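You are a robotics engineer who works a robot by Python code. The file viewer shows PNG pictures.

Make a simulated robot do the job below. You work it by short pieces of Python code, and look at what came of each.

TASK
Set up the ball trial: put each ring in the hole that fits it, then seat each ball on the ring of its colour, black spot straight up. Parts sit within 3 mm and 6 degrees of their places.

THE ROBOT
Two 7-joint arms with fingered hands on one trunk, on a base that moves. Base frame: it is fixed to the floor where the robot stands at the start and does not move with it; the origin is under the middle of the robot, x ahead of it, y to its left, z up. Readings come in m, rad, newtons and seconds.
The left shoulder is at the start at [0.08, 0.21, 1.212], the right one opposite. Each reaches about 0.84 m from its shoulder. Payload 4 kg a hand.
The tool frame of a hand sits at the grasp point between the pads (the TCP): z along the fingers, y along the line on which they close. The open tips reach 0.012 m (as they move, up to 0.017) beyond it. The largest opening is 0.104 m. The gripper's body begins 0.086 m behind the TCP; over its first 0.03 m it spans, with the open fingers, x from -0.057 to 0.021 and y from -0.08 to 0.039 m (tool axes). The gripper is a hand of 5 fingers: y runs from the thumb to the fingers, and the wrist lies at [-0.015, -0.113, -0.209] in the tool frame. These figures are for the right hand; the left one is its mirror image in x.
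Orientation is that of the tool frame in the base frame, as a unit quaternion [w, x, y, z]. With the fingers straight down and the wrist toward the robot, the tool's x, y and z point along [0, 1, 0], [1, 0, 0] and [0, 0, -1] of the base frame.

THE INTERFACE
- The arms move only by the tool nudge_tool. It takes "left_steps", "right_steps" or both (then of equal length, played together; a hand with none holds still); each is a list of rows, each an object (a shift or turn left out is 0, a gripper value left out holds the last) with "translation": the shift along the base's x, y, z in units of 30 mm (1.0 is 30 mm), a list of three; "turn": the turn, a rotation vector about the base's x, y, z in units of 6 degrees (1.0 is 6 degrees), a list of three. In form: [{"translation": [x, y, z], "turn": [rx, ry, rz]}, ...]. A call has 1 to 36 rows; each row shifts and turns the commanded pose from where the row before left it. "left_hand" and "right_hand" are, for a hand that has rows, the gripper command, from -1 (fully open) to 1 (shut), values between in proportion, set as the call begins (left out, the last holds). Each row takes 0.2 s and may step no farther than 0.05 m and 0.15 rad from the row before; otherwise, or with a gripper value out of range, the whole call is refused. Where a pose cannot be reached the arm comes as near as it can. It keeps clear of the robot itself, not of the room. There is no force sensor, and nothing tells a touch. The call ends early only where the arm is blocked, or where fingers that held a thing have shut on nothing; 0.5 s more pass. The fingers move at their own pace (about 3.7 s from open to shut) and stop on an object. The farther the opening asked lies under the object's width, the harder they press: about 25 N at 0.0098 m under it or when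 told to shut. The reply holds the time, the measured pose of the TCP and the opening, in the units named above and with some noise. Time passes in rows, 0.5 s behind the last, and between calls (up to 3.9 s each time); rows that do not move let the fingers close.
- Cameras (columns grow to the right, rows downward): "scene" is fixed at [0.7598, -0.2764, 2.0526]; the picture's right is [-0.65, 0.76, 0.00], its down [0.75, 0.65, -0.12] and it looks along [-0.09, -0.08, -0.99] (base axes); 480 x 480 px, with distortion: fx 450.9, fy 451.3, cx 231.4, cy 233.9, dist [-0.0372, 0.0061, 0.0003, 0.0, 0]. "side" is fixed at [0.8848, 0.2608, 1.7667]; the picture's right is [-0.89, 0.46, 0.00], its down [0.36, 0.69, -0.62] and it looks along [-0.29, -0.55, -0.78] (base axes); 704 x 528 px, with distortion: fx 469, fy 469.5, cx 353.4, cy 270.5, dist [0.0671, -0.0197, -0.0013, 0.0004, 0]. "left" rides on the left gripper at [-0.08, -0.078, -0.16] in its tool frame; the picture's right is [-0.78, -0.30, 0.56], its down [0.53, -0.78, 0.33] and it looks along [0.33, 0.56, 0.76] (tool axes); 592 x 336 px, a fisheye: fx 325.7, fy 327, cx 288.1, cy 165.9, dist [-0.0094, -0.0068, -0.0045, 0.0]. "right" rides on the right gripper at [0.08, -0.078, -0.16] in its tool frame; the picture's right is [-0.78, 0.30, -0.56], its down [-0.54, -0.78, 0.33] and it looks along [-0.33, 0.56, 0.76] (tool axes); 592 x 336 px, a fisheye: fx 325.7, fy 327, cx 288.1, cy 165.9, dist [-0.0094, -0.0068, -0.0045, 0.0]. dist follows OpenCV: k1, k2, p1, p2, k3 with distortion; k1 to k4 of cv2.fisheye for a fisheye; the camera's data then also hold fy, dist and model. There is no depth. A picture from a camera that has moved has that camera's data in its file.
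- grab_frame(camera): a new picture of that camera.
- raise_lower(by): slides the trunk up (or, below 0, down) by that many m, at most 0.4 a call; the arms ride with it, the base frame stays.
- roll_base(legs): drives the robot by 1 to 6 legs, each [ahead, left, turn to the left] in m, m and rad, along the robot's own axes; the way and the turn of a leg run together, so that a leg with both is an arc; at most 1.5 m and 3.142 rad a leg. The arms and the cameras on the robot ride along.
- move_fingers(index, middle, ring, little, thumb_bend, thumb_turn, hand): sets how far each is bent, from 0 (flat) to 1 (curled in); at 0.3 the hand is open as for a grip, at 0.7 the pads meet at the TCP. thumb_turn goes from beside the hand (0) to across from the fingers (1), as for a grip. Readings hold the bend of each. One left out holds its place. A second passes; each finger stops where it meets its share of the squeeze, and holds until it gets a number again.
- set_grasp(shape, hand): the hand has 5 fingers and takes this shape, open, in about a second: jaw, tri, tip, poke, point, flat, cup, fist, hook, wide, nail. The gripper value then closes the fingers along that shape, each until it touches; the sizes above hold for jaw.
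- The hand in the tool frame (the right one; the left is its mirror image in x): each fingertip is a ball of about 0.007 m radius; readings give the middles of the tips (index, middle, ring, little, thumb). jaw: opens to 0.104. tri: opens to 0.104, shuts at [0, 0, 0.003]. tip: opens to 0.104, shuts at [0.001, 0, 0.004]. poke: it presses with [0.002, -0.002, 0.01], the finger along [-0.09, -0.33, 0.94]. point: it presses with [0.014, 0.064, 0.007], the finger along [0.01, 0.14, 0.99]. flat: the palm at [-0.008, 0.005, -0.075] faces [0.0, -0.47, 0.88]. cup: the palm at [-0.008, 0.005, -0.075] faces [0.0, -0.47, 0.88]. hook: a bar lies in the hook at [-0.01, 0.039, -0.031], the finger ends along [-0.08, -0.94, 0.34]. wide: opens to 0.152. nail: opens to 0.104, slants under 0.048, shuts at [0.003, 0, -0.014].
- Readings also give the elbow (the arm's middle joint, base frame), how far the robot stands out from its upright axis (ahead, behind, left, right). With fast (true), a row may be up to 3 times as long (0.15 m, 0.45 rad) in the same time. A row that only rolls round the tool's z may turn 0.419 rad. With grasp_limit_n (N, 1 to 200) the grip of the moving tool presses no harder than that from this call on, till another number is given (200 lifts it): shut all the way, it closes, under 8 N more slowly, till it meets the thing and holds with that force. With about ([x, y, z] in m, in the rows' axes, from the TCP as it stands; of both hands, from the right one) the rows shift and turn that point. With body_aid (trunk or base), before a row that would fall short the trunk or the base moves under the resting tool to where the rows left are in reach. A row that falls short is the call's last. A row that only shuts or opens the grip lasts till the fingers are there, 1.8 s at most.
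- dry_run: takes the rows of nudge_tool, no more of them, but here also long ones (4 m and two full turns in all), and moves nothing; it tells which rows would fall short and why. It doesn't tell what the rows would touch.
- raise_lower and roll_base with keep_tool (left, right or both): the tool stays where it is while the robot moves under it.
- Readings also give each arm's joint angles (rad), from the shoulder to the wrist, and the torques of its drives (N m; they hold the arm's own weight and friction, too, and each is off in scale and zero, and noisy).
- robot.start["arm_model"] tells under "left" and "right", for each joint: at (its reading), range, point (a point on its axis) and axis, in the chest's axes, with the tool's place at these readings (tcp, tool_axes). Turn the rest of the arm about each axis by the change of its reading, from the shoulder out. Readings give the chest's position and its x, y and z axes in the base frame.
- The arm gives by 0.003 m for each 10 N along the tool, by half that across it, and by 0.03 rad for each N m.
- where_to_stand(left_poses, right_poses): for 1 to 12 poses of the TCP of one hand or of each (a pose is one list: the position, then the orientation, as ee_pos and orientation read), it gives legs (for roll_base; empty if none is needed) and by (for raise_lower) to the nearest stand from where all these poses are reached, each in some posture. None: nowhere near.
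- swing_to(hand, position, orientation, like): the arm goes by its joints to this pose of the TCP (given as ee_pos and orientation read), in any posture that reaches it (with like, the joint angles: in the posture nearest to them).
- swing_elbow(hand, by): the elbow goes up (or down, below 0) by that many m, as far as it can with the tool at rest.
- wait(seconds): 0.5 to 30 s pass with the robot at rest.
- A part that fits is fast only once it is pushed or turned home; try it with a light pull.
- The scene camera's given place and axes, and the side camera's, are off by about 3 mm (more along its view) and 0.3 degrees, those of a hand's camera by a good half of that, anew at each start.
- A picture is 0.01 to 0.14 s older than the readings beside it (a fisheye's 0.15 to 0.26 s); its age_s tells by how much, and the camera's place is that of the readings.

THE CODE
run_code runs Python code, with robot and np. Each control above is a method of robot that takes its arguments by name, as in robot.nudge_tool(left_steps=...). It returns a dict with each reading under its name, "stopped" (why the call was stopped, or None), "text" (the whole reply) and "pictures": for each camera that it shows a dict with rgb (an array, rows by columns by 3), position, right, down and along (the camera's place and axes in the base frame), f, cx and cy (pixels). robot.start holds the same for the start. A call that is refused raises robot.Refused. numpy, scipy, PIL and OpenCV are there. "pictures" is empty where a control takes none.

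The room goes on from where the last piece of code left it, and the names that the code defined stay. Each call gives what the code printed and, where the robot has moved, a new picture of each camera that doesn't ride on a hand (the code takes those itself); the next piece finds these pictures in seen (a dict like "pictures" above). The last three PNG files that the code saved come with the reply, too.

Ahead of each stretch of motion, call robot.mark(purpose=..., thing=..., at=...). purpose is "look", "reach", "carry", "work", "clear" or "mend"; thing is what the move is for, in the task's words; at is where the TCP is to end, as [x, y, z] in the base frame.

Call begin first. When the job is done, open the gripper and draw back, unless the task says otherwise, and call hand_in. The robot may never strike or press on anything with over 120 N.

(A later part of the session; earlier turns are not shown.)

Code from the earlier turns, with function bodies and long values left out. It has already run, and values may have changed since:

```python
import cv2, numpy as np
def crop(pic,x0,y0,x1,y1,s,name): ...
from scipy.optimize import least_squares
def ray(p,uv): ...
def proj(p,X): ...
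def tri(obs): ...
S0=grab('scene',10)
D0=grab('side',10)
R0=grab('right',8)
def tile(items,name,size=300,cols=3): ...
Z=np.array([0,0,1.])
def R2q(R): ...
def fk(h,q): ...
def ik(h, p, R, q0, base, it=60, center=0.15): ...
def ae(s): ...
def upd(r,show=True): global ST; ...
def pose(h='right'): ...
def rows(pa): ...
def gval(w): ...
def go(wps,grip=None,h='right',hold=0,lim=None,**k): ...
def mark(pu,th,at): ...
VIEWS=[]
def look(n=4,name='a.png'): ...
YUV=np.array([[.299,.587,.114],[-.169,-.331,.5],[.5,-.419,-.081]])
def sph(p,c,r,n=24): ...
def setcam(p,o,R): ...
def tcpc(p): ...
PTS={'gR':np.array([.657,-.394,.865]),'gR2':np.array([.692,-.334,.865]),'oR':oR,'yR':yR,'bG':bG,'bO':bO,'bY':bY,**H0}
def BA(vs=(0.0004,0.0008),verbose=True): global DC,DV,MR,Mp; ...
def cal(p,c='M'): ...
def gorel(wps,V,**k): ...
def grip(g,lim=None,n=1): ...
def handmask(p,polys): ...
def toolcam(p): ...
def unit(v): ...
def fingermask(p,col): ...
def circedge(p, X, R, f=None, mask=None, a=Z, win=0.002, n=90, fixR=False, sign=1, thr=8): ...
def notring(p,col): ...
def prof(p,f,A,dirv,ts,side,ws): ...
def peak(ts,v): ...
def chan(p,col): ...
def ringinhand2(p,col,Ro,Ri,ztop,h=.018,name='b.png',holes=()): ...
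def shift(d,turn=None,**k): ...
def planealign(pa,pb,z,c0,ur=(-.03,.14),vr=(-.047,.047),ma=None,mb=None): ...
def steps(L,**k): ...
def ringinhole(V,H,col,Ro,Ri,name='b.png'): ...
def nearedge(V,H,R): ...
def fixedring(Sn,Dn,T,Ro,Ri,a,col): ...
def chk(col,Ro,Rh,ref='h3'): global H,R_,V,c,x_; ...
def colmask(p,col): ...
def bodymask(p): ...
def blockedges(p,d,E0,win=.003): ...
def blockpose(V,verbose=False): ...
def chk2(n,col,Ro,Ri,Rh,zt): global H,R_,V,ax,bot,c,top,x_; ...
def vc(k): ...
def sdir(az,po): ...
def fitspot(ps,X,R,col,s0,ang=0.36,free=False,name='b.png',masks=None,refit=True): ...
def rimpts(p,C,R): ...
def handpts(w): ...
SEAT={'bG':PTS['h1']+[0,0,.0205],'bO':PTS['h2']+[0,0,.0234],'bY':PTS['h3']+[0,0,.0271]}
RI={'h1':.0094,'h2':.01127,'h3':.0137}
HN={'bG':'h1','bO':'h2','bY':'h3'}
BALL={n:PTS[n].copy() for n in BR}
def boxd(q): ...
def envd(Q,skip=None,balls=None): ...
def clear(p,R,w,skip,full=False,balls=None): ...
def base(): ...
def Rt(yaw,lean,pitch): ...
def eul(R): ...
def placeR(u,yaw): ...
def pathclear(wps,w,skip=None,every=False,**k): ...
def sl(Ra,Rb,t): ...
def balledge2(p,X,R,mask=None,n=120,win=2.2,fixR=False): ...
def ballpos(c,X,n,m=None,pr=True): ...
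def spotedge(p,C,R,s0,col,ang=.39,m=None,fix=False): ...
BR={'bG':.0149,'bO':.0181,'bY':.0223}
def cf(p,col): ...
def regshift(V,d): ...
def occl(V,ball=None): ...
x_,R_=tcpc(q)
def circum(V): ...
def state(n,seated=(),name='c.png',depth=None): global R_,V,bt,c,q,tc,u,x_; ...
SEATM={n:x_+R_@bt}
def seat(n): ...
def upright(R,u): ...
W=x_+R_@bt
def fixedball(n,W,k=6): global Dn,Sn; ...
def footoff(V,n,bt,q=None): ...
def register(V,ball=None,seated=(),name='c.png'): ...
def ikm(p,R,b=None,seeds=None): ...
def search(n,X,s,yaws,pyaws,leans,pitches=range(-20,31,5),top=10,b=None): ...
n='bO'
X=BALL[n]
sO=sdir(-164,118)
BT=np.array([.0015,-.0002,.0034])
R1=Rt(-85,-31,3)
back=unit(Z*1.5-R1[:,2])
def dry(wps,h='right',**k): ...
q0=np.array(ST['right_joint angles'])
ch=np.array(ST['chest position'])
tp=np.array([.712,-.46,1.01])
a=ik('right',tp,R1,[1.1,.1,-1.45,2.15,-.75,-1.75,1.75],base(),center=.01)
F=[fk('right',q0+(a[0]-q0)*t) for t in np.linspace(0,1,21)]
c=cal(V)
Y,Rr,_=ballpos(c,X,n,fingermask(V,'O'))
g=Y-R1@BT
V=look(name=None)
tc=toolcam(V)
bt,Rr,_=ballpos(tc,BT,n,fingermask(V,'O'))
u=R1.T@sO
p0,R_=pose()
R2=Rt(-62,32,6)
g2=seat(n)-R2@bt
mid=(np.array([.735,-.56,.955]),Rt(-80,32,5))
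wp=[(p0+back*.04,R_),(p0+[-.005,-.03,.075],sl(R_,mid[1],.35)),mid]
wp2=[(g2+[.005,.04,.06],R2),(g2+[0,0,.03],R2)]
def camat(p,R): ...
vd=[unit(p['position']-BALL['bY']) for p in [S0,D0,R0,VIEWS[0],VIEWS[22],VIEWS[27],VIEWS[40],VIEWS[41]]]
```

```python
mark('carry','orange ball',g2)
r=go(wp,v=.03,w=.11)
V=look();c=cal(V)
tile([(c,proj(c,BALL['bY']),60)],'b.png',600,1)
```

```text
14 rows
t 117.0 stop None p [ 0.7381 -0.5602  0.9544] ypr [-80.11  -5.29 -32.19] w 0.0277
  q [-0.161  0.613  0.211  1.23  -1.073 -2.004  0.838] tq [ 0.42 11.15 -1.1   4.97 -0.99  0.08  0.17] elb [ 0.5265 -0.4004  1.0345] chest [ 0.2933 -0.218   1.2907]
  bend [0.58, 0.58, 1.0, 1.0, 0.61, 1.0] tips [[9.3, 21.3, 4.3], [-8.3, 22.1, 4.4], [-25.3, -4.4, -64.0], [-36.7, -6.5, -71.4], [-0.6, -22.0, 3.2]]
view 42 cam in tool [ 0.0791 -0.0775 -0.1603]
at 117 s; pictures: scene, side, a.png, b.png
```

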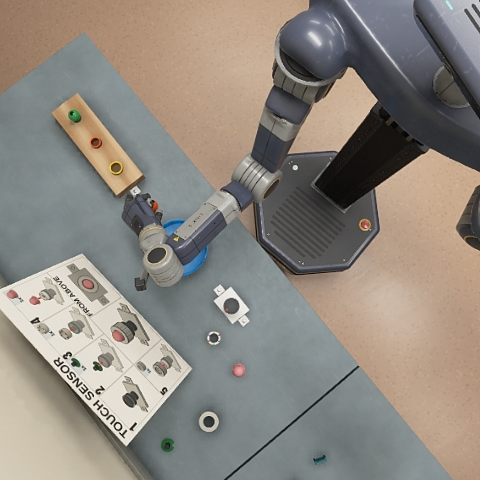

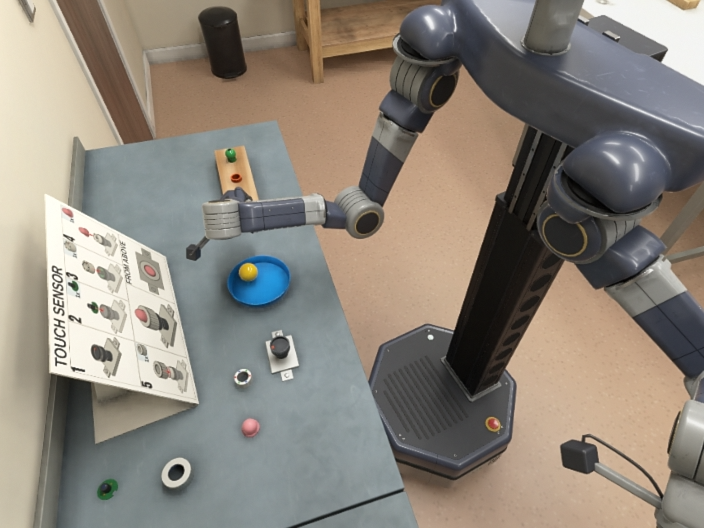

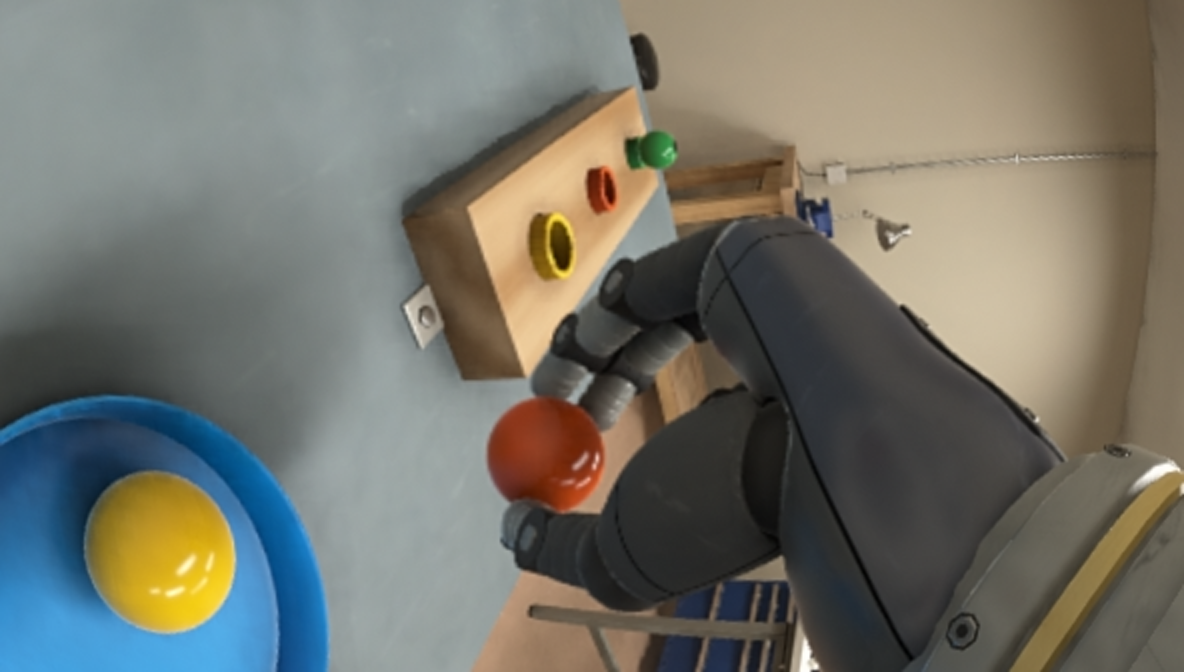

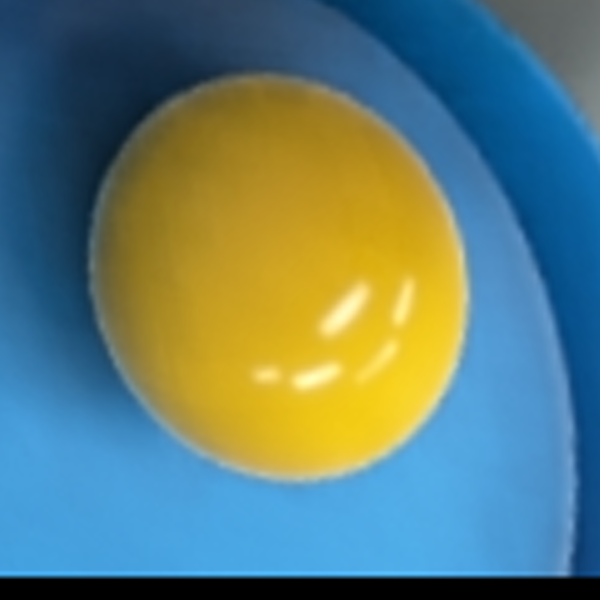

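```python
tc=toolcam(V);bt,Rr,_=ballpos(tc,bt,n,fingermask(V,'O'));ballpos(c,BALL['bY'],'bY')
BR['bO']=.0179;BR['bY']=.0222
for b in ['bO','bY']: SEAT[b]=PTS[HN[b]]+[0,0,.010+np.sqrt(BR[b]**2-RI[HN[b]]**2)-.0001]
g2=seat(n)-R2@bt
wp=[(g2+[.005,.035,.055],R2),(g2+[0,0,.025],R2),(g2+[0,0,.005],R2)];pathclear(wp,.03,n);dry(wp,v=.028,ramp=3,blend=.5)
r=go(wp,v=.028,ramp=3,blend=.5)
state(n,['bG']);crop(V,0,0,592,336,2,'a.png')
```

```text
ball [ 2.49 -0.27  3.9 ] d [ 0.38 -0.53  0.43] (col [ 0.11 -0.34  0.21] ) R 17.53 103 0.09
ball [ 783.86 -482.58  877.72] d [ 3.07 -0.42 -1.61] (col [ 2.85 -0.49 -1.48] ) R 21.96 120 0.1
min at 37 of 38 h2/idx:12.3 block/idx:20.2 h3/th3:54.9 poster/cam:139.4
every row is in reach
13 rows
t 119.9 stop None p [ 0.6962 -0.8055  0.9232] ypr [-61.76  -5.62 -32.07] w 0.0277
  q [ 0.302  0.494  0.37   1.306 -0.937 -1.253  0.297] tq [ 0.17 10.66 -1.44  6.02 -0.88  0.6   0.18] elb [ 0.4923 -0.4599  1.0163] chest [ 0.2948 -0.2187  1.2908]
  bend [0.58, 0.59, 1.0, 1.0, 0.61, 1.0] tips [[9.3, 21.3, 4.3], [-8.3, 22.1, 4.4], [-25.3, -4.4, -64.0], [-36.7, -6.5, -71.4], [-0.6, -22.0, 3.2]]
view 43 cam in tool [ 0.0814 -0.0782 -0.1584]
ball [ 2.49 -0.53  4.02] d [ 0.01 -0.26  0.12] (col [ 0.04 -0.01  0.03] ) R 17.78 102 0.22
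no spot
reg [ 0.64 -0.97 -3.37  2.69  0.36 -0.37] [49 25  1  0  0 12 25  0 27 25] res [0.02, 0.04, 0.14, 0.55, 0.23, 0.41, -0.14] mad 0.18 sd [0.19 0.26 0.34] tcp [ 695.48 -804.3   924.49]
to seat [ 2.99  0.88 -7.62] spot az,polar [-145.6   55.4]
at 120 s; pictures: scene, side, c.png, a.png
```

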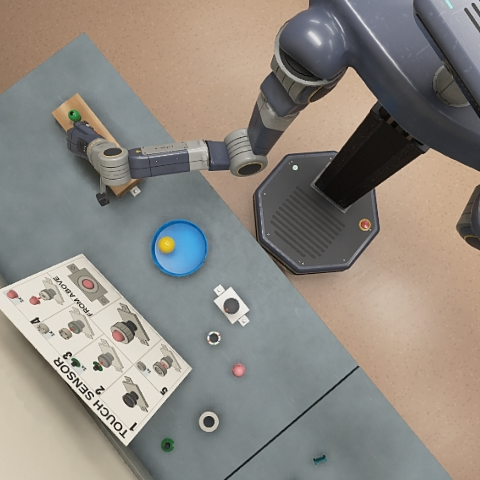

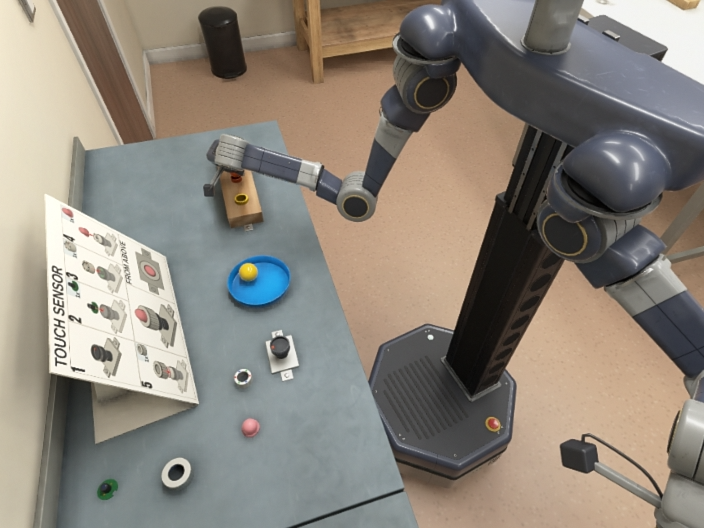

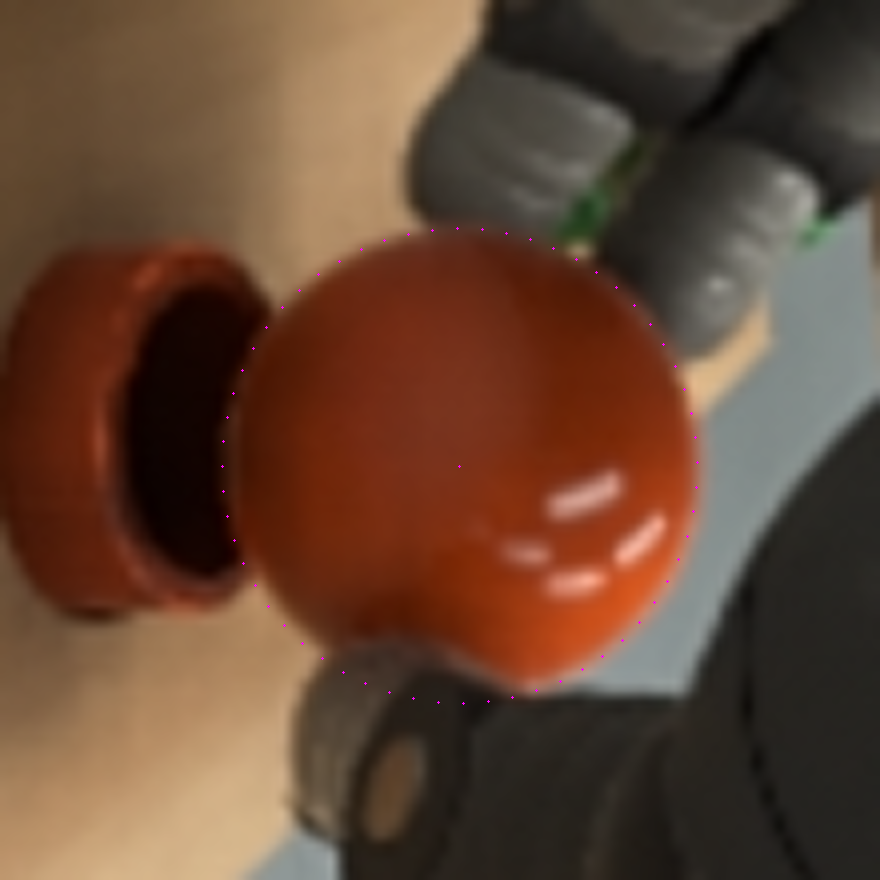

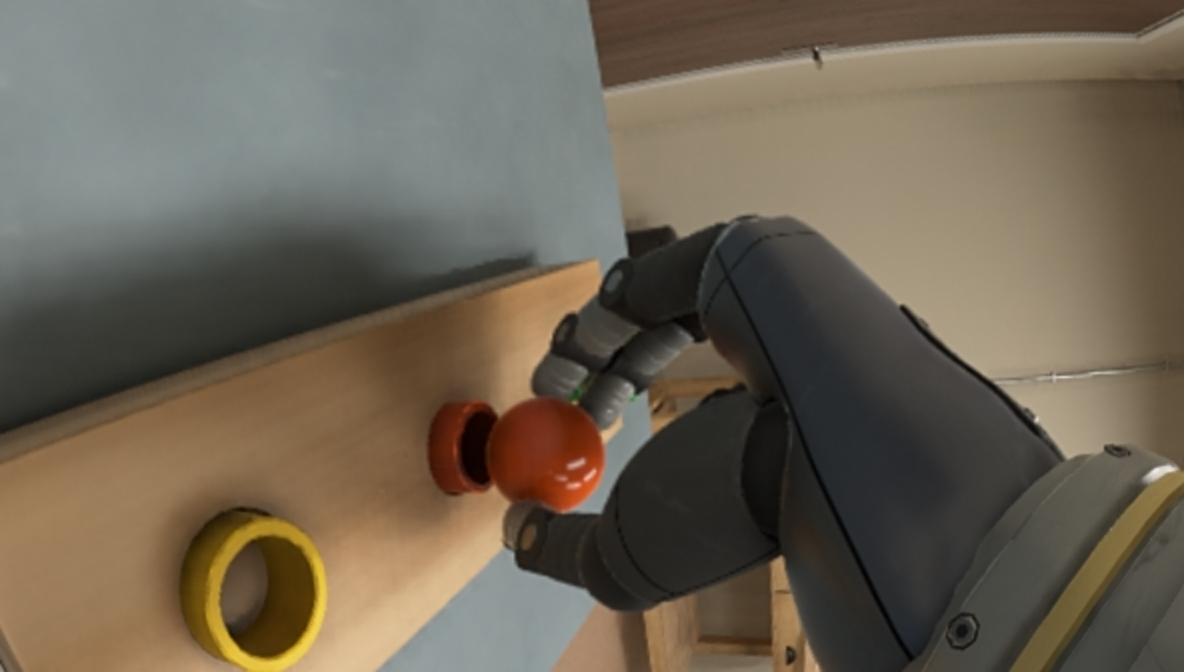

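```python
r=steps([[2.0,.5,-2.4],[.7,.1,-2.8],[0,0,-2.0]])
state(n,['bG'],name=None)
dd=seat(n)-(x_+R_@bt);assert np.abs(dd).max()<.0018
r=grip(gval(.054))
state(n,['bG'])
W=x_+R_@bt;print(W*1000)
R3=Rt(-56,-44,2);wp=[(W-sl(R_,R3,t)@BT,sl(R_,R3,t)) for t in np.linspace(.125,1,8)]
pathclear(wp,.054,n);dry(wp)
```

```text
t 120.8 stop None p [ 0.7001 -0.8031  0.9177] ypr [-61.88  -6.01 -32.16] w 0.0279
  q [ 0.297  0.494  0.367  1.283 -0.946 -1.244  0.321] tq [ 0.3   8.8  -0.44  4.84 -0.41  0.17  0.23] elb [ 0.4953 -0.46    1.0182] chest [ 0.2937 -0.2185  1.291 ]
  bend [0.58, 0.59, 1.0, 1.0, 0.61, 1.0] tips [[9.3, 21.3, 4.3], [-8.9, 22.4, 3.2], [-25.3, -4.4, -64.0], [-36.7, -6.5, -71.4], [-0.6, -22.0, 3.2]]
view 44 cam in tool [ 0.0795 -0.0783 -0.1593]
ball [ 2.18 -0.52  3.87] d [-0.31  0.01 -0.15] (col [-0.49  0.23 -0.34] ) R 17.88 89 0.25
no spot
reg [-0.22 -0.06 -1.71  3.82  0.27 -1.05] [42 21  4  2  0  0 22  0 28 24] res [0.05, 0.03, 0.14, 0.15, 0.26, 0.3, -0.07] mad 0.18 sd [0.17 0.23 0.31] tcp [ 699.6  -802.96  918.39]
to seat [-0.96 -0.38 -1.82] spot az,polar [-145.7   55.4]
Traceback (most recent call last):
  File "code76", line 4, in <module>
    dd=seat(n)-(x_+R_@bt);assert np.abs(dd).max()<.0018
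                                 ^^^^^^^^^^^^^^^^^^^^^^
AssertionError
at 121 s; pictures: scene, side
```

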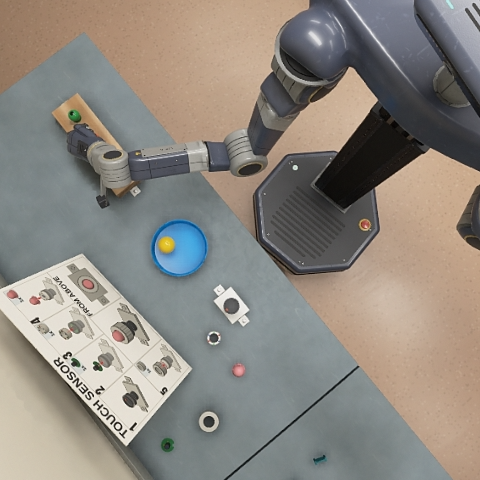

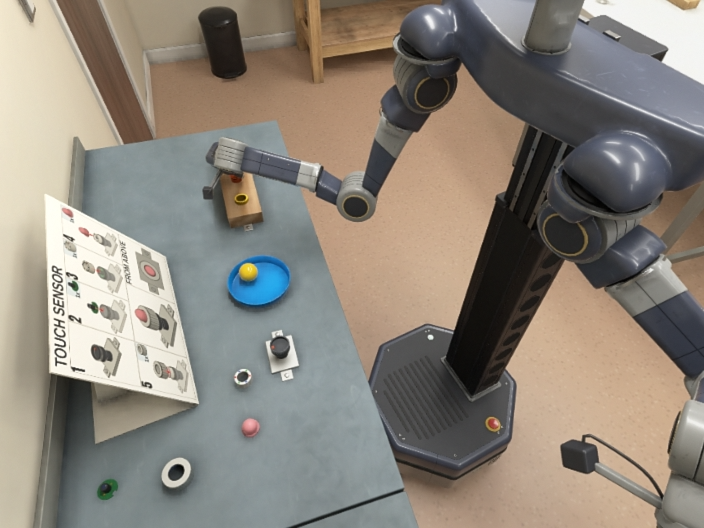

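```python
r=grip(gval(.055))
state(n,['bG'])
W=x_+R_@bt;print(W*1000)
R3=Rt(-56,-44,2);wp=[(W-sl(R_,R3,t)@BT,sl(R_,R3,t)) for t in np.linspace(.125,1,8)]
pathclear(wp,.054,n);dry(wp,start=(x_,R_))
```

```text
t 122.3 stop None p [ 0.7003 -0.803   0.9147] ypr [-61.73  -5.73 -32.1 ] w 0.0558
  q [ 0.3    0.492  0.368  1.279 -0.944 -1.241  0.321] tq [ 0.32 11.26 -1.08  5.63 -0.85  0.48  0.14] elb [ 0.4925 -0.4622  1.017 ] chest [ 0.2948 -0.2197  1.2906]
  bend [0.49, 0.49, 0.96, 0.97, 0.47, 1.0] tips [[9.1, 35.8, 3.8], [-8.4, 34.4, 4.2], [-25.5, -6.2, -56.9], [-36.8, -8.2, -63.1], [1.0, -36.9, 3.5]]
view 45 cam in tool [ 0.0786 -0.0772 -0.1607]
ball [0.7  0.49 2.67] d [-1.49  1.01 -1.2 ] (col [-1.65  1.06 -1.31] ) R 17.94 94 0.19
no spot
reg [ 0.99 -0.2   0.99  2.96  0.02 -0.24] [37 19  4  2  0  0 22  0 28 23] res [0.07, -0.03, 0.14, 0.24, 0.21, 0.17, -0.09] mad 0.15 sd [0.17 0.21 0.28] tcp [ 698.41 -803.43  914.89]
to seat [ 0.39  1.1  -0.21] spot az,polar [-145.6   55.4]
[ 698.029  -804.4749  912.3179]
min at 36 of 37 block/mid:10.0 bG/mid3:17.7 h2/th:14.3 h1/lit:30.7
every row is in reach
at 122 s; pictures: scene, side, c.png
```

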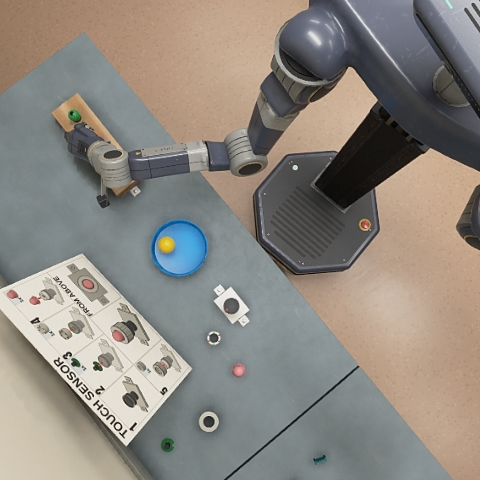

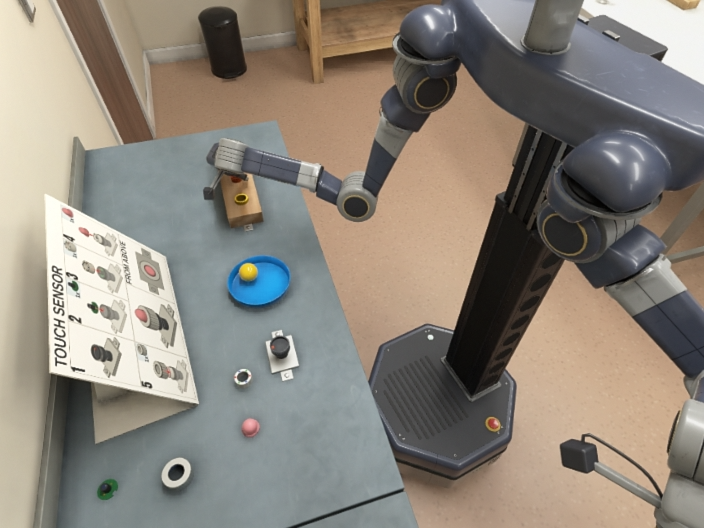

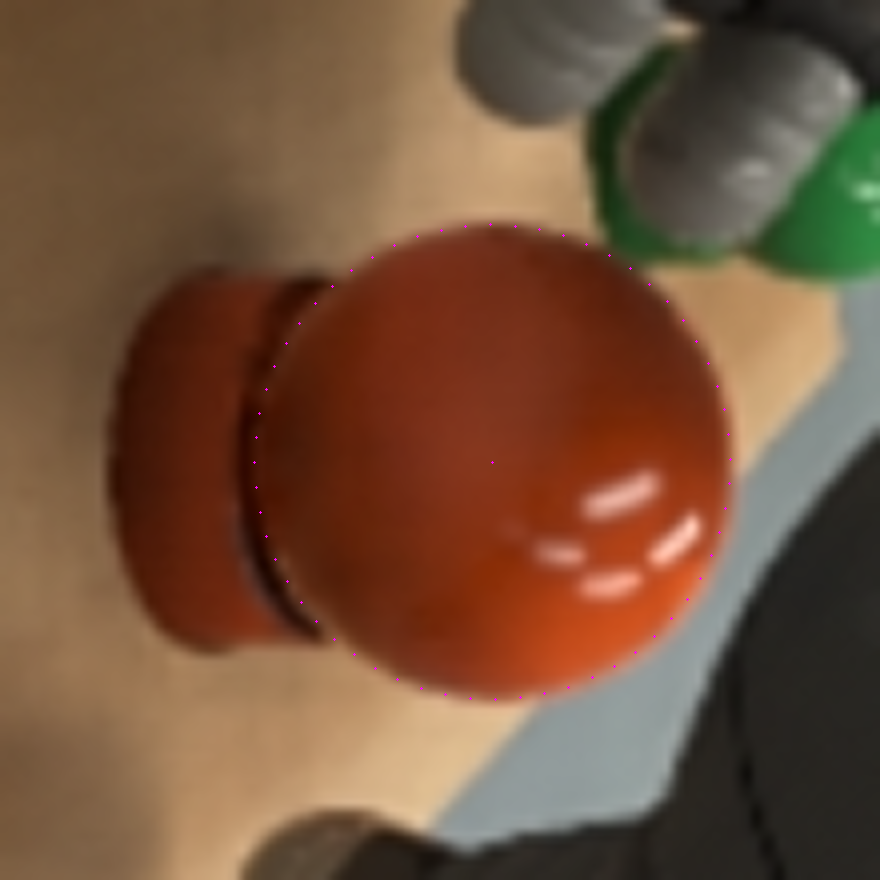

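```python
W=seat(n);sW=R_@u
R3=Rt(-58,-44,2);wp=[(W-sl(R_,R3,t)@BT,sl(R_,R3,t)) for t in np.linspace(.125,1,8)]
dry(wp,start=(x_,R_))
mark('reach','orange ball',wp[-1][0])
r=go(wp,start=(x_,R_),w=.11,blend=.3)
bt=BT.copy();u=R3.T@sW
state(n,['bG']);crop(V,0,0,592,336,2,'a.png')
```

```text
every row is in reach
15 rows
t 125.8 stop None p [ 0.6966 -0.8052  0.9138] ypr [-58.24  -2.07  44.27] w 0.0558
  q [ 0.679  0.433  0.794  1.316  0.628 -1.264 -0.298] tq [-0.29  9.74 -1.05  5.77  1.    0.35  0.08] elb [ 0.4678 -0.4909  1.0126] chest [ 0.2943 -0.2199  1.2906]
  bend [0.49, 0.49, 0.95, 0.96, 0.47, 1.0] tips [[9.1, 35.8, 3.8], [-8.4, 34.4, 4.2], [-24.9, -6.5, -55.3], [-35.6, -8.9, -61.8], [1.0, -36.9, 3.5]]
view 46 cam in tool [ 0.0803 -0.0777 -0.1598]
ball [-0.81  0.18  2.07] d [-2.31  0.38 -1.33] (col [-2.21  0.43 -1.3 ] ) R 17.89 100 0.14
spot [-0.0395  0.0877 -0.9954] ang 21.1 55 0.12
reg [-0.67 -0.87  0.11 -0.05  0.2   0.28] [38  3  9  0  0  0 31  0  9 18] res [-0.05, -0.19, -0.04, 0.23, 0.16, 0.16] mad 0.17 sd [0.34 0.33 0.4 ] tcp [ 697.42 -804.58  913.64]
to seat [0.14 0.98 0.51] spot az,polar [-143.2   46.4]
at 126 s; pictures: scene, side, c.png, a.png
```

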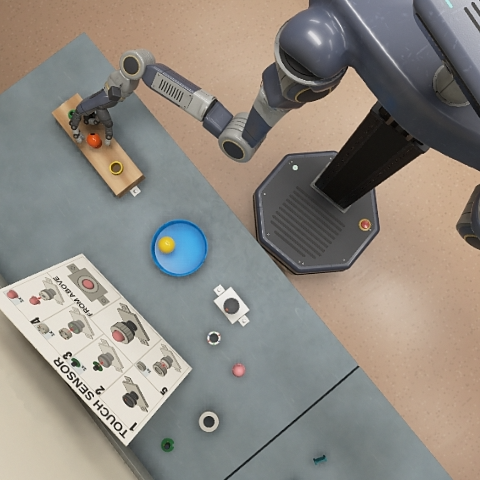

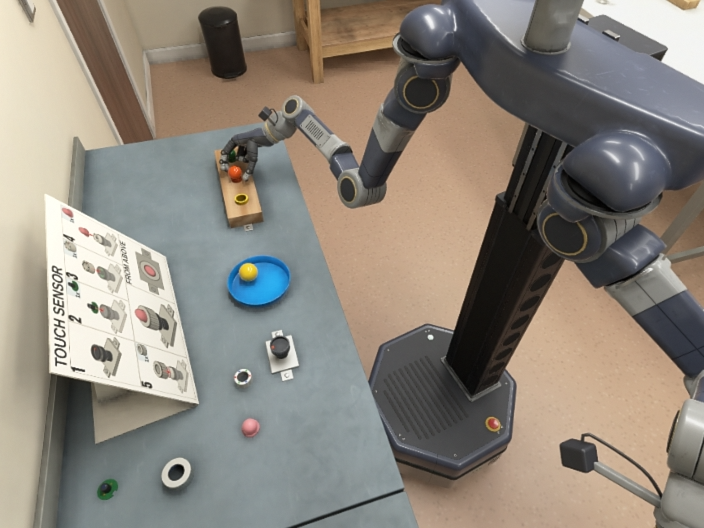

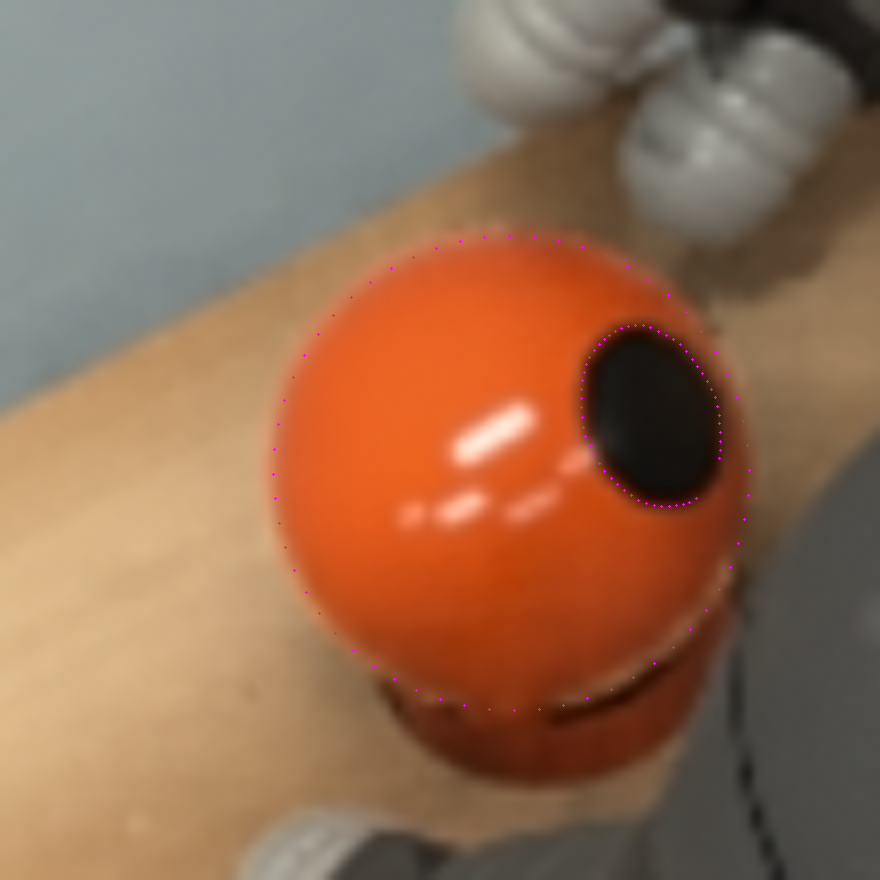

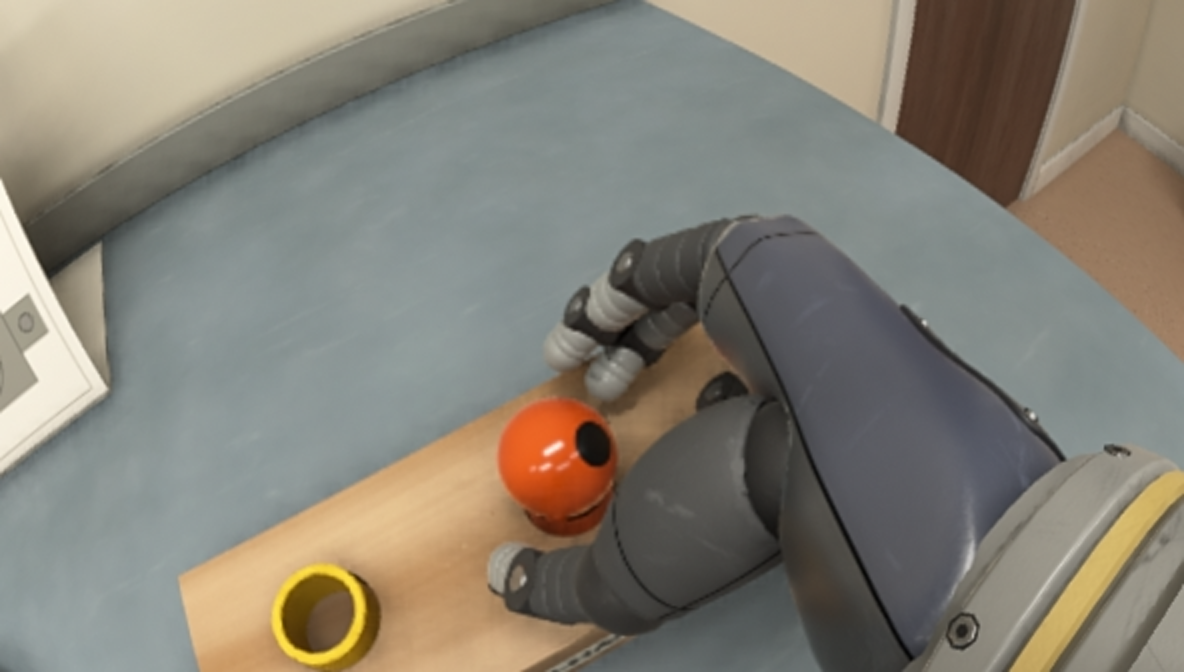

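```python
def seatfrom(ids,n,seated):
    ob=[]
    for i in ids:
        Vi=VIEWS[i];t_=toolcam(Vi);b=ballpos(t_,np.array([0.001,0,.003]),n,fingermask(Vi,n[1]),pr=False)[0];ob.append((cal(register(Vi,(b,BR[n]),seated,name=None)),proj(t_,b)))
    X,e=tri(ob);print('seat',X*1000,(X-PTS[HN[n]])*1000,e);return X
SEATM[n]=seatfrom([45,46],n,['bG'])
b=R_.T@(SEATM[n]-x_);BT=np.array([.0015,-.0003,.0033]);dd=R_@(b-BT);print(b*1000,dd*1000)
r=steps([dd*1000],right_hand=gval(.044))
r=grip(1,5)
bt=BT.copy();state(n,['bG'])
```

```text
reg [ 0.99 -0.2   0.99  2.96  0.02 -0.24] [37 19  4  2  0  0 22  0 28 23] res [0.07, -0.03, 0.14, 0.24, 0.21, 0.17, -0.09] mad 0.15 sd [0.17 0.21 0.28] tcp [ 698.41 -803.43  914.89]
reg [-0.67 -0.87  0.11 -0.05  0.2   0.28] [38  3  9  0  0  0 31  0  9 18] res [-0.05, -0.19, -0.04, 0.23, 0.16, 0.16] mad 0.17 sd [0.34 0.33 0.4 ] tcp [ 697.42 -804.58  913.64]
seat [ 698.0136 -804.2814  912.3144] [-0.0633 -0.9583 24.0133] [array([-0.12,  0.19]), array([ 0.01, -0.23])]
[-0.4454  0.0117  1.4122] [-2.1387 -1.6945  0.01  ]
t 126.5 stop None p [ 0.6938 -0.8069  0.9123] ypr [-58.34  -2.03  44.29] w 0.0416
  q [ 0.689  0.436  0.794  1.311  0.628 -1.269 -0.305] tq [ 0.3   9.87 -0.87  5.37  1.01  0.23  0.05] elb [ 0.4691 -0.4909  1.0127] chest [ 0.2943 -0.22    1.2906]
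  bend [0.54, 0.54, 0.96, 0.97, 0.53, 1.0] tips [[7.9, 28.2, 3.8], [-8.6, 27.9, 4.1], [-25.4, -6.3, -57.5], [-35.9, -7.7, -62.9], [-0.2, -26.9, 2.7]]
t 128.0 stop None p [ 0.694  -0.8067  0.9121] ypr [-58.24  -2.07  44.27] w 0.029
  q [ 0.689  0.436  0.794  1.311  0.628 -1.269 -0.305] tq [-0.11  9.92 -1.56  5.27  1.01  0.1   0.04] elb [ 0.4691 -0.4909  1.0127] chest [ 0.2943 -0.22    1.2906]
  bend [0.58, 0.6, 0.98, 0.99, 0.58, 1.0] tips [[9.1, 21.7, 3.9], [-9.0, 20.7, 3.8], [-24.5, -6.9, -60.2], [-36.6, -8.0, -66.0], [0.6, -25.2, 3.4]]
view 47 cam in tool [ 0.0805 -0.0777 -0.1615]
ball [ 2.38 -0.38  3.75] d [ 0.88 -0.08  0.45] (col [1.08 0.05 0.49] ) R 17.93 106 0.14
spot [-0.0392  0.0809 -0.996 ] ang 21.2 58 0.07
reg [-1.54 -1.19  0.46  0.44  0.32  0.05] [37  9  9  0  0  0 31  0  0 21] res [-0.12, -0.14, -0.01, 0.23, 0.12] mad 0.15 sd [0.31 0.37 0.43] tcp [ 694.51 -806.11  912.69]
to seat [ 0.01 -0.74  0.67] spot az,polar [-143.6   46.4]
at 128 s; pictures: scene, side, c.png
```

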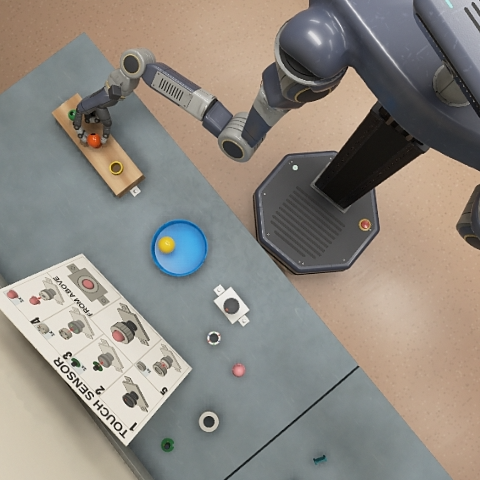

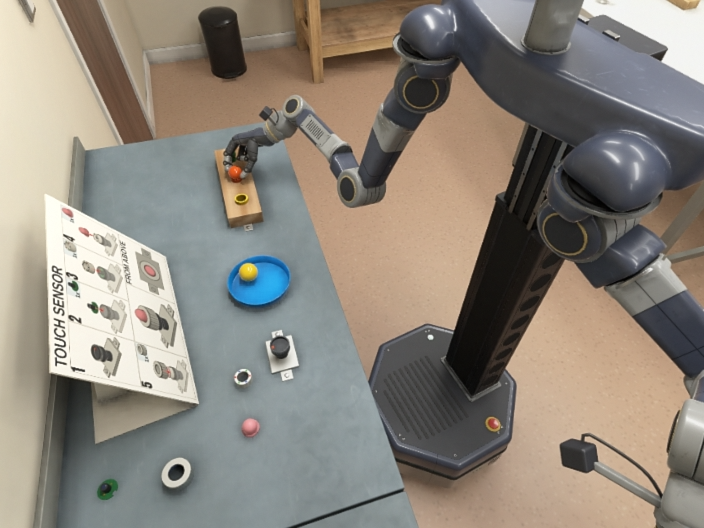

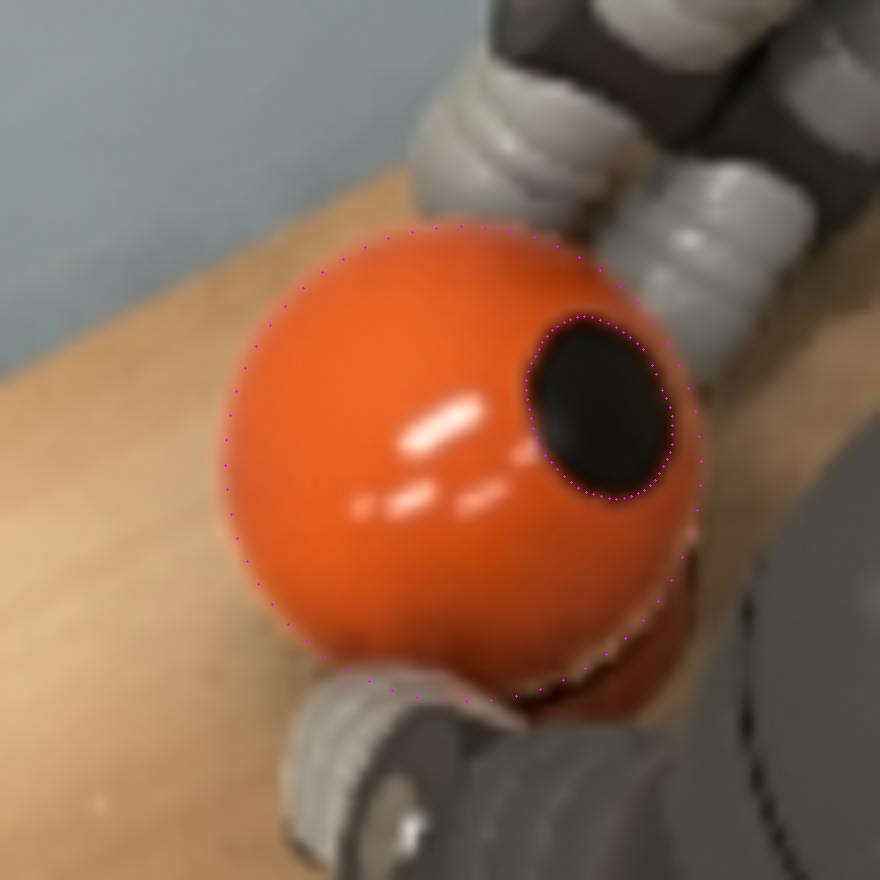

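```python
bt=bt-unit(bt-tc['position'])*.0009
BR['bO']=.0181
u,a,E=spotedge(tc,bt,BR[n]+.0001,u,'O',m=fingermask(V,'O'))
W=x_+R_@bt;R2=upright(R_,u);print(eul(R2),(seat(n)-W)*1000);W2=seat(n)+[0,.0004,0]
wp=[(W+[0,0,.004]-R_@bt,R_)]+[(W2+[0,0,.0045]-sl(R_,R2,t)@bt,sl(R_,R2,t)) for t in [.05,.15,.28,.42,.56,.7,.83,.94]]+[(W2+[0,0,.004]-R2@bt,R2),(W2+[0,0,.002]-R2@bt,R2)]
rs=rows([(x_,R_)]+wp);t=robot.dry_run(right_steps=rs)['text'];assert t.startswith('every')
mark('carry','orange ball',W2-R2@bt)
r=upd(robot.nudge_tool(right_steps=rs))
state(n,['bG']);crop(V,0,0,592,336,2,'a.png')
```

```text
spot [-0.0288  0.0693 -0.9972] ang 20.7 56 0.11
[-55.7   1.7   4. ] [ 0.4385 -0.9199 -0.1012]
t 130.6 stop None p [ 0.697  -0.8075  0.918 ] ypr [-55.72  -4.24  -1.43] w 0.0282
  q [ 0.457  0.412  0.52   1.524 -0.208 -1.157 -0.04 ] tq [ 0.63 10.6  -0.83  5.73  0.13  0.88  0.14] elb [ 0.469  -0.4639  1.0096] chest [ 0.2945 -0.2198  1.2906]
  bend [0.58, 0.6, 0.99, 1.0, 0.58, 1.0] tips [[9.3, 21.9, 6.1], [-9.0, 20.7, 3.8], [-24.6, -5.7, -60.7], [-35.9, -6.8, -66.8], [0.6, -25.2, 3.4]]
view 48 cam in tool [ 0.0798 -0.0767 -0.1598]
ball [ 3.69 -1.11  3.62] d [ 0.95 -0.38  0.62] (col [ 0.62 -0.36  0.46] ) R 17.77 108 0.27
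spot [-0.0655  0.0986 -0.993 ] ang 21.3 57 0.09
reg [ 1.1  -1.96 -0.7   2.74  0.19 -0.59] [46 15  9  0  0  0 39  3 22  6] res [-0.03, 0.04, 0.22, 0.27, 0.17, 0.11, -0.54] mad 0.15 sd [0.28 0.46 0.27] tcp [ 696.42 -806.37  918.27]
to seat [-0.91 -0.64 -2.18] spot az,polar [-113.1    2.9]
at 131 s; pictures: scene, side, c.png, a.png
```

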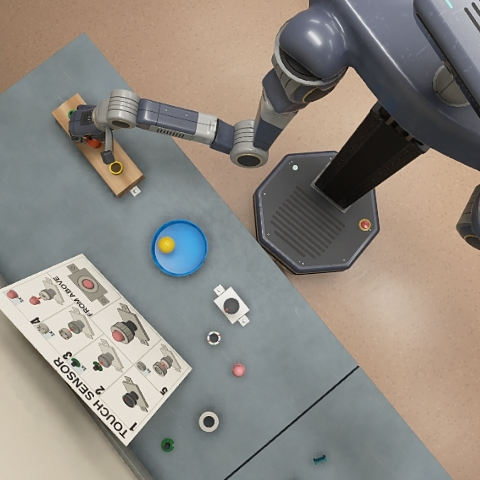

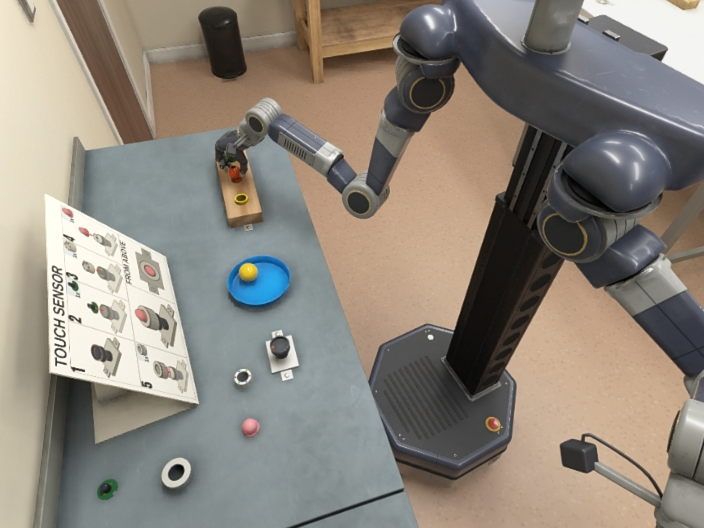

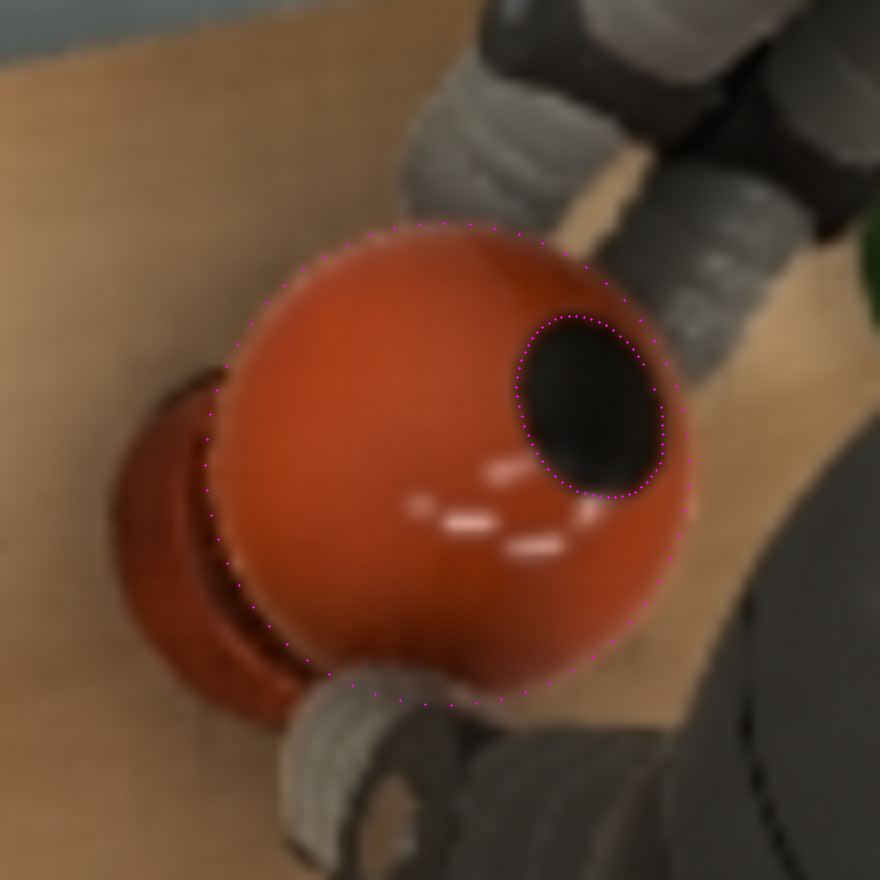

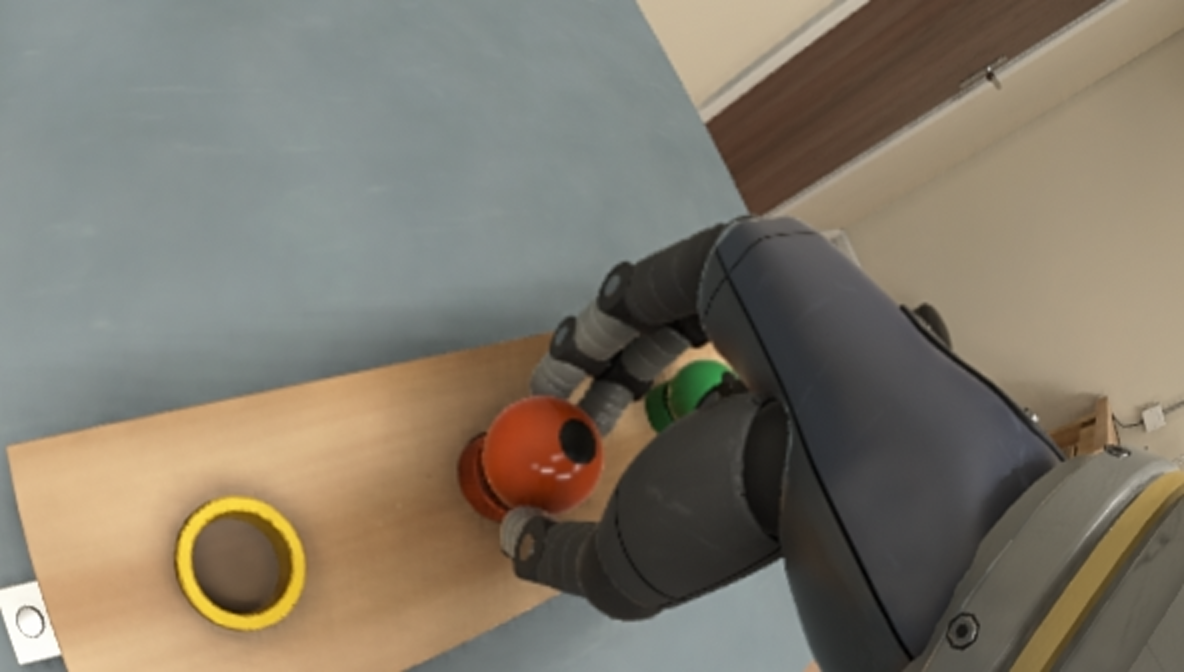

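```python
from scipy import ndimage as ndi
def highlights(p,C,R,col):
    f=p['rgbf']@YUV[0];t=f-cv2.morphologyEx(f.astype(np.float32),cv2.MORPH_OPEN,cv2.getStructuringElement(cv2.MORPH_ELLIPSE,(9,9)))
    m=np.zeros(f.shape,np.uint8);cv2.fillPoly(m,[proj(p,sph(p,C,R*.85,40)).round().astype(np.int32)],1)
    L,k=ndi.label((t>24)&(m>0));out=[]
    for j in range(1,k+1):
        w=(t-20)*(L==j)
        if w.sum()<25: continue
        yy,xx=np.nonzero(w);uv=np.array([xx@w[yy,xx],yy@w[yy,xx]])/w.sum();d=ray(p,uv);o=C-p['position'];tt=d@o;nn=unit(d*(tt-np.sqrt(R*R-(o@o-tt*tt)))-o)
        out.append((uv,d-2*(d@nn)*nn,w.sum()))
    return out
for i,b in [(40,'bO'),(40,'bY'),(41,'bY'),(42,'bY'),(28,'bG'),(27,'bY')]:
    p=cal(VIEWS[i]);Y,Rr,_=ballpos(p,PTS[b],b,fingermask(VIEWS[i],b[1]))
    print(i,b,[(np.round(l[:2],3).tolist(),int(w)) for uv,l,w in sorted(highlights(p,Y,Rr+.0003,b[1]),key=lambda a:-a[2])])
def ellnormal(p,C,R,s0,ang=.37):
    c0=C+R*np.cos(ang)*s0;X,r,e,E=circedge(p,c0,R*np.sin(ang),a=s0,win=.0016,f=np.minimum(p['rgbf']@YUV[0],400));D_=ray(p,proj(p,E));e1=unit(np.cross(s0,[1,.1,0]));e2=np.cross(s0,e1)
    def res(z):
        nn=unit(s0+z[0]*e1+z[1]*e2);cc=X+(z[2]*e1+z[3]*e2)*.01;Q=p['position']+D_*(((cc-p['position'])@nn)/(D_@nn))[:,None];return (np.linalg.norm(Q-cc,axis=1)-r-z[4]*.01)*1000
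    z=least_squares(res,np.zeros(5),loss='cauchy',f_scale=.06).x;return unit(s0+z[0]*e1+z[1]*e2)
for i,b in [(34,'bG'),(37,'bG'),(38,'bG'),(46,'bO'),(47,'bO'),(48,'bO')]:
    p=cal(VIEWS[i]);xx,RR=tcpc(VIEWS[i]);Y,Rr,Y0=ballpos(p,xx+RR@[.002,0,.003],b,fingermask(VIEWS[i],b[1]),pr=False)
    s,a,E=spotedge(p,Y,BR[b]+.0002,Z if i not in(46,47) else sdir(-143,46),b[1])
    print(i,b,ae(s),'ell',ae(ellnormal(p,Y,BR[b]+.0002,s)),[(np.round(l[:2],3).tolist(),int(w)) for uv,l,w in sorted(highlights(p,Y,BR[b]+.0002,b[1]),key=lambda a:-a[2])])
```

```text
ball [ 731.67 -447.23  875.35] d [ 0.05 -0.39  0.16] (col [ 0.09 -0.45  0.19] ) R 17.57 100 0.05
40 bO [([-0.192, -0.024], 1684), ([-0.563, 0.635], 1438), ([-0.391, 0.557], 340), ([-0.645, -0.399], 225), ([-0.742, 0.073], 48), ([-0.059, 0.848], 28)]
ball [ 780.89 -482.17  879.36] d [ 0.09 -0.    0.04] (col [ 0.13 -0.24  0.19] ) R 21.67 120 0.16
40 bY [([-0.235, 0.016], 357), ([-0.414, 0.58], 112), ([-0.653, -0.435], 29)]
ball [ 780.05 -482.58  879.29] d [-0.74 -0.41 -0.03] (col [-0.72 -0.69  0.17] ) R 21.68 120 0.17
41 bY [([-0.238, -0.005], 414), ([-0.421, 0.557], 209), ([-0.661, -0.405], 74)]
ball [ 783.86 -482.58  877.72] d [ 3.07 -0.42 -1.61] (col [ 2.85 -0.49 -1.48] ) R 21.96 120 0.1
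42 bY [([-0.218, -0.013], 952), ([-0.394, 0.572], 541), ([-0.645, -0.386], 245), ([-0.094, 0.824], 123), ([-0.751, -0.023], 26)]
ball [ 785.45 -421.98  871.93] d [0.54 0.03 0.21] (col [ 0.56 -0.03  0.32] ) R 14.6 103 0.27
28 bG [([-0.244, -0.021], 1167), ([-0.413, 0.594], 276), ([-0.671, -0.4], 223), ([-0.065, 0.874], 82), ([-0.772, 0.073], 37)]
ball [ 780.93 -482.9   878.93] d [ 0.14 -0.73 -0.39] (col [ 0.43 -0.25  0.1 ] ) R 21.84 106 0.15
27 bY [([-0.242, -0.051], 279), ([-0.426, 0.538], 65), ([-0.67, -0.401], 25)]
spot [ 0.0613 -0.1263  0.9901] ang 20.8 60 0.07
34 bG [-64.1   8.1] ell [-61.8   7.6] [([-0.161, 0.141], 2702), ([-0.321, 0.684], 548), ([-0.667, -0.272], 159), ([-0.718, 0.25], 147)]
spot [-0.0166  0.0035  0.9999] ang 21.2 60 0.06
37 bG [168.   1.] ell [-136.5    0.6] [([-0.122, 0.272], 1717), ([-0.32, 0.678], 470), ([-0.665, -0.292], 163), ([-0.708, 0.265], 139), ([-0.139, 0.539], 50)]
spot [ 0.0294 -0.019   0.9994] ang 21.1 60 0.09
38 bG [-32.8   2. ] ell [-26.1   0.5] [([-0.127, 0.171], 2254), ([-0.328, 0.647], 432), ([-0.651, -0.305], 170), ([-0.695, 0.235], 115)]
spot [-0.5813 -0.4191  0.6975] ang 20.6 60 0.11
46 bO [-144.2   45.8] ell [-144.5   47.2] [([-0.154, 0.12], 2391), ([-0.332, 0.629], 588), ([-0.689, 0.241], 170), ([-0.65, -0.259], 160), ([-0.043, 0.839], 59)]
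spot [-0.5832 -0.4107  0.7008] ang 20.5 60 0.1
47 bO [-144.8   45.5] ell [-144.8   46.2] [([-0.149, 0.135], 2430), ([-0.329, 0.637], 667), ([-0.688, 0.246], 303), ([-0.652, -0.24], 126), ([-0.032, 0.853], 43)]
spot [-0.0188 -0.0397  0.999 ] ang 21.1 60 0.1
48 bO [-115.3    2.5] ell [-95.9   1.7] [([-0.382, 0.618], 674), ([-0.744, 0.163], 577), ([-0.181, 0.246], 304), ([-0.671, -0.284], 296), ([-0.086, 0.828], 59)]
at 131 s; pictures: none, as the robot has not moved
```

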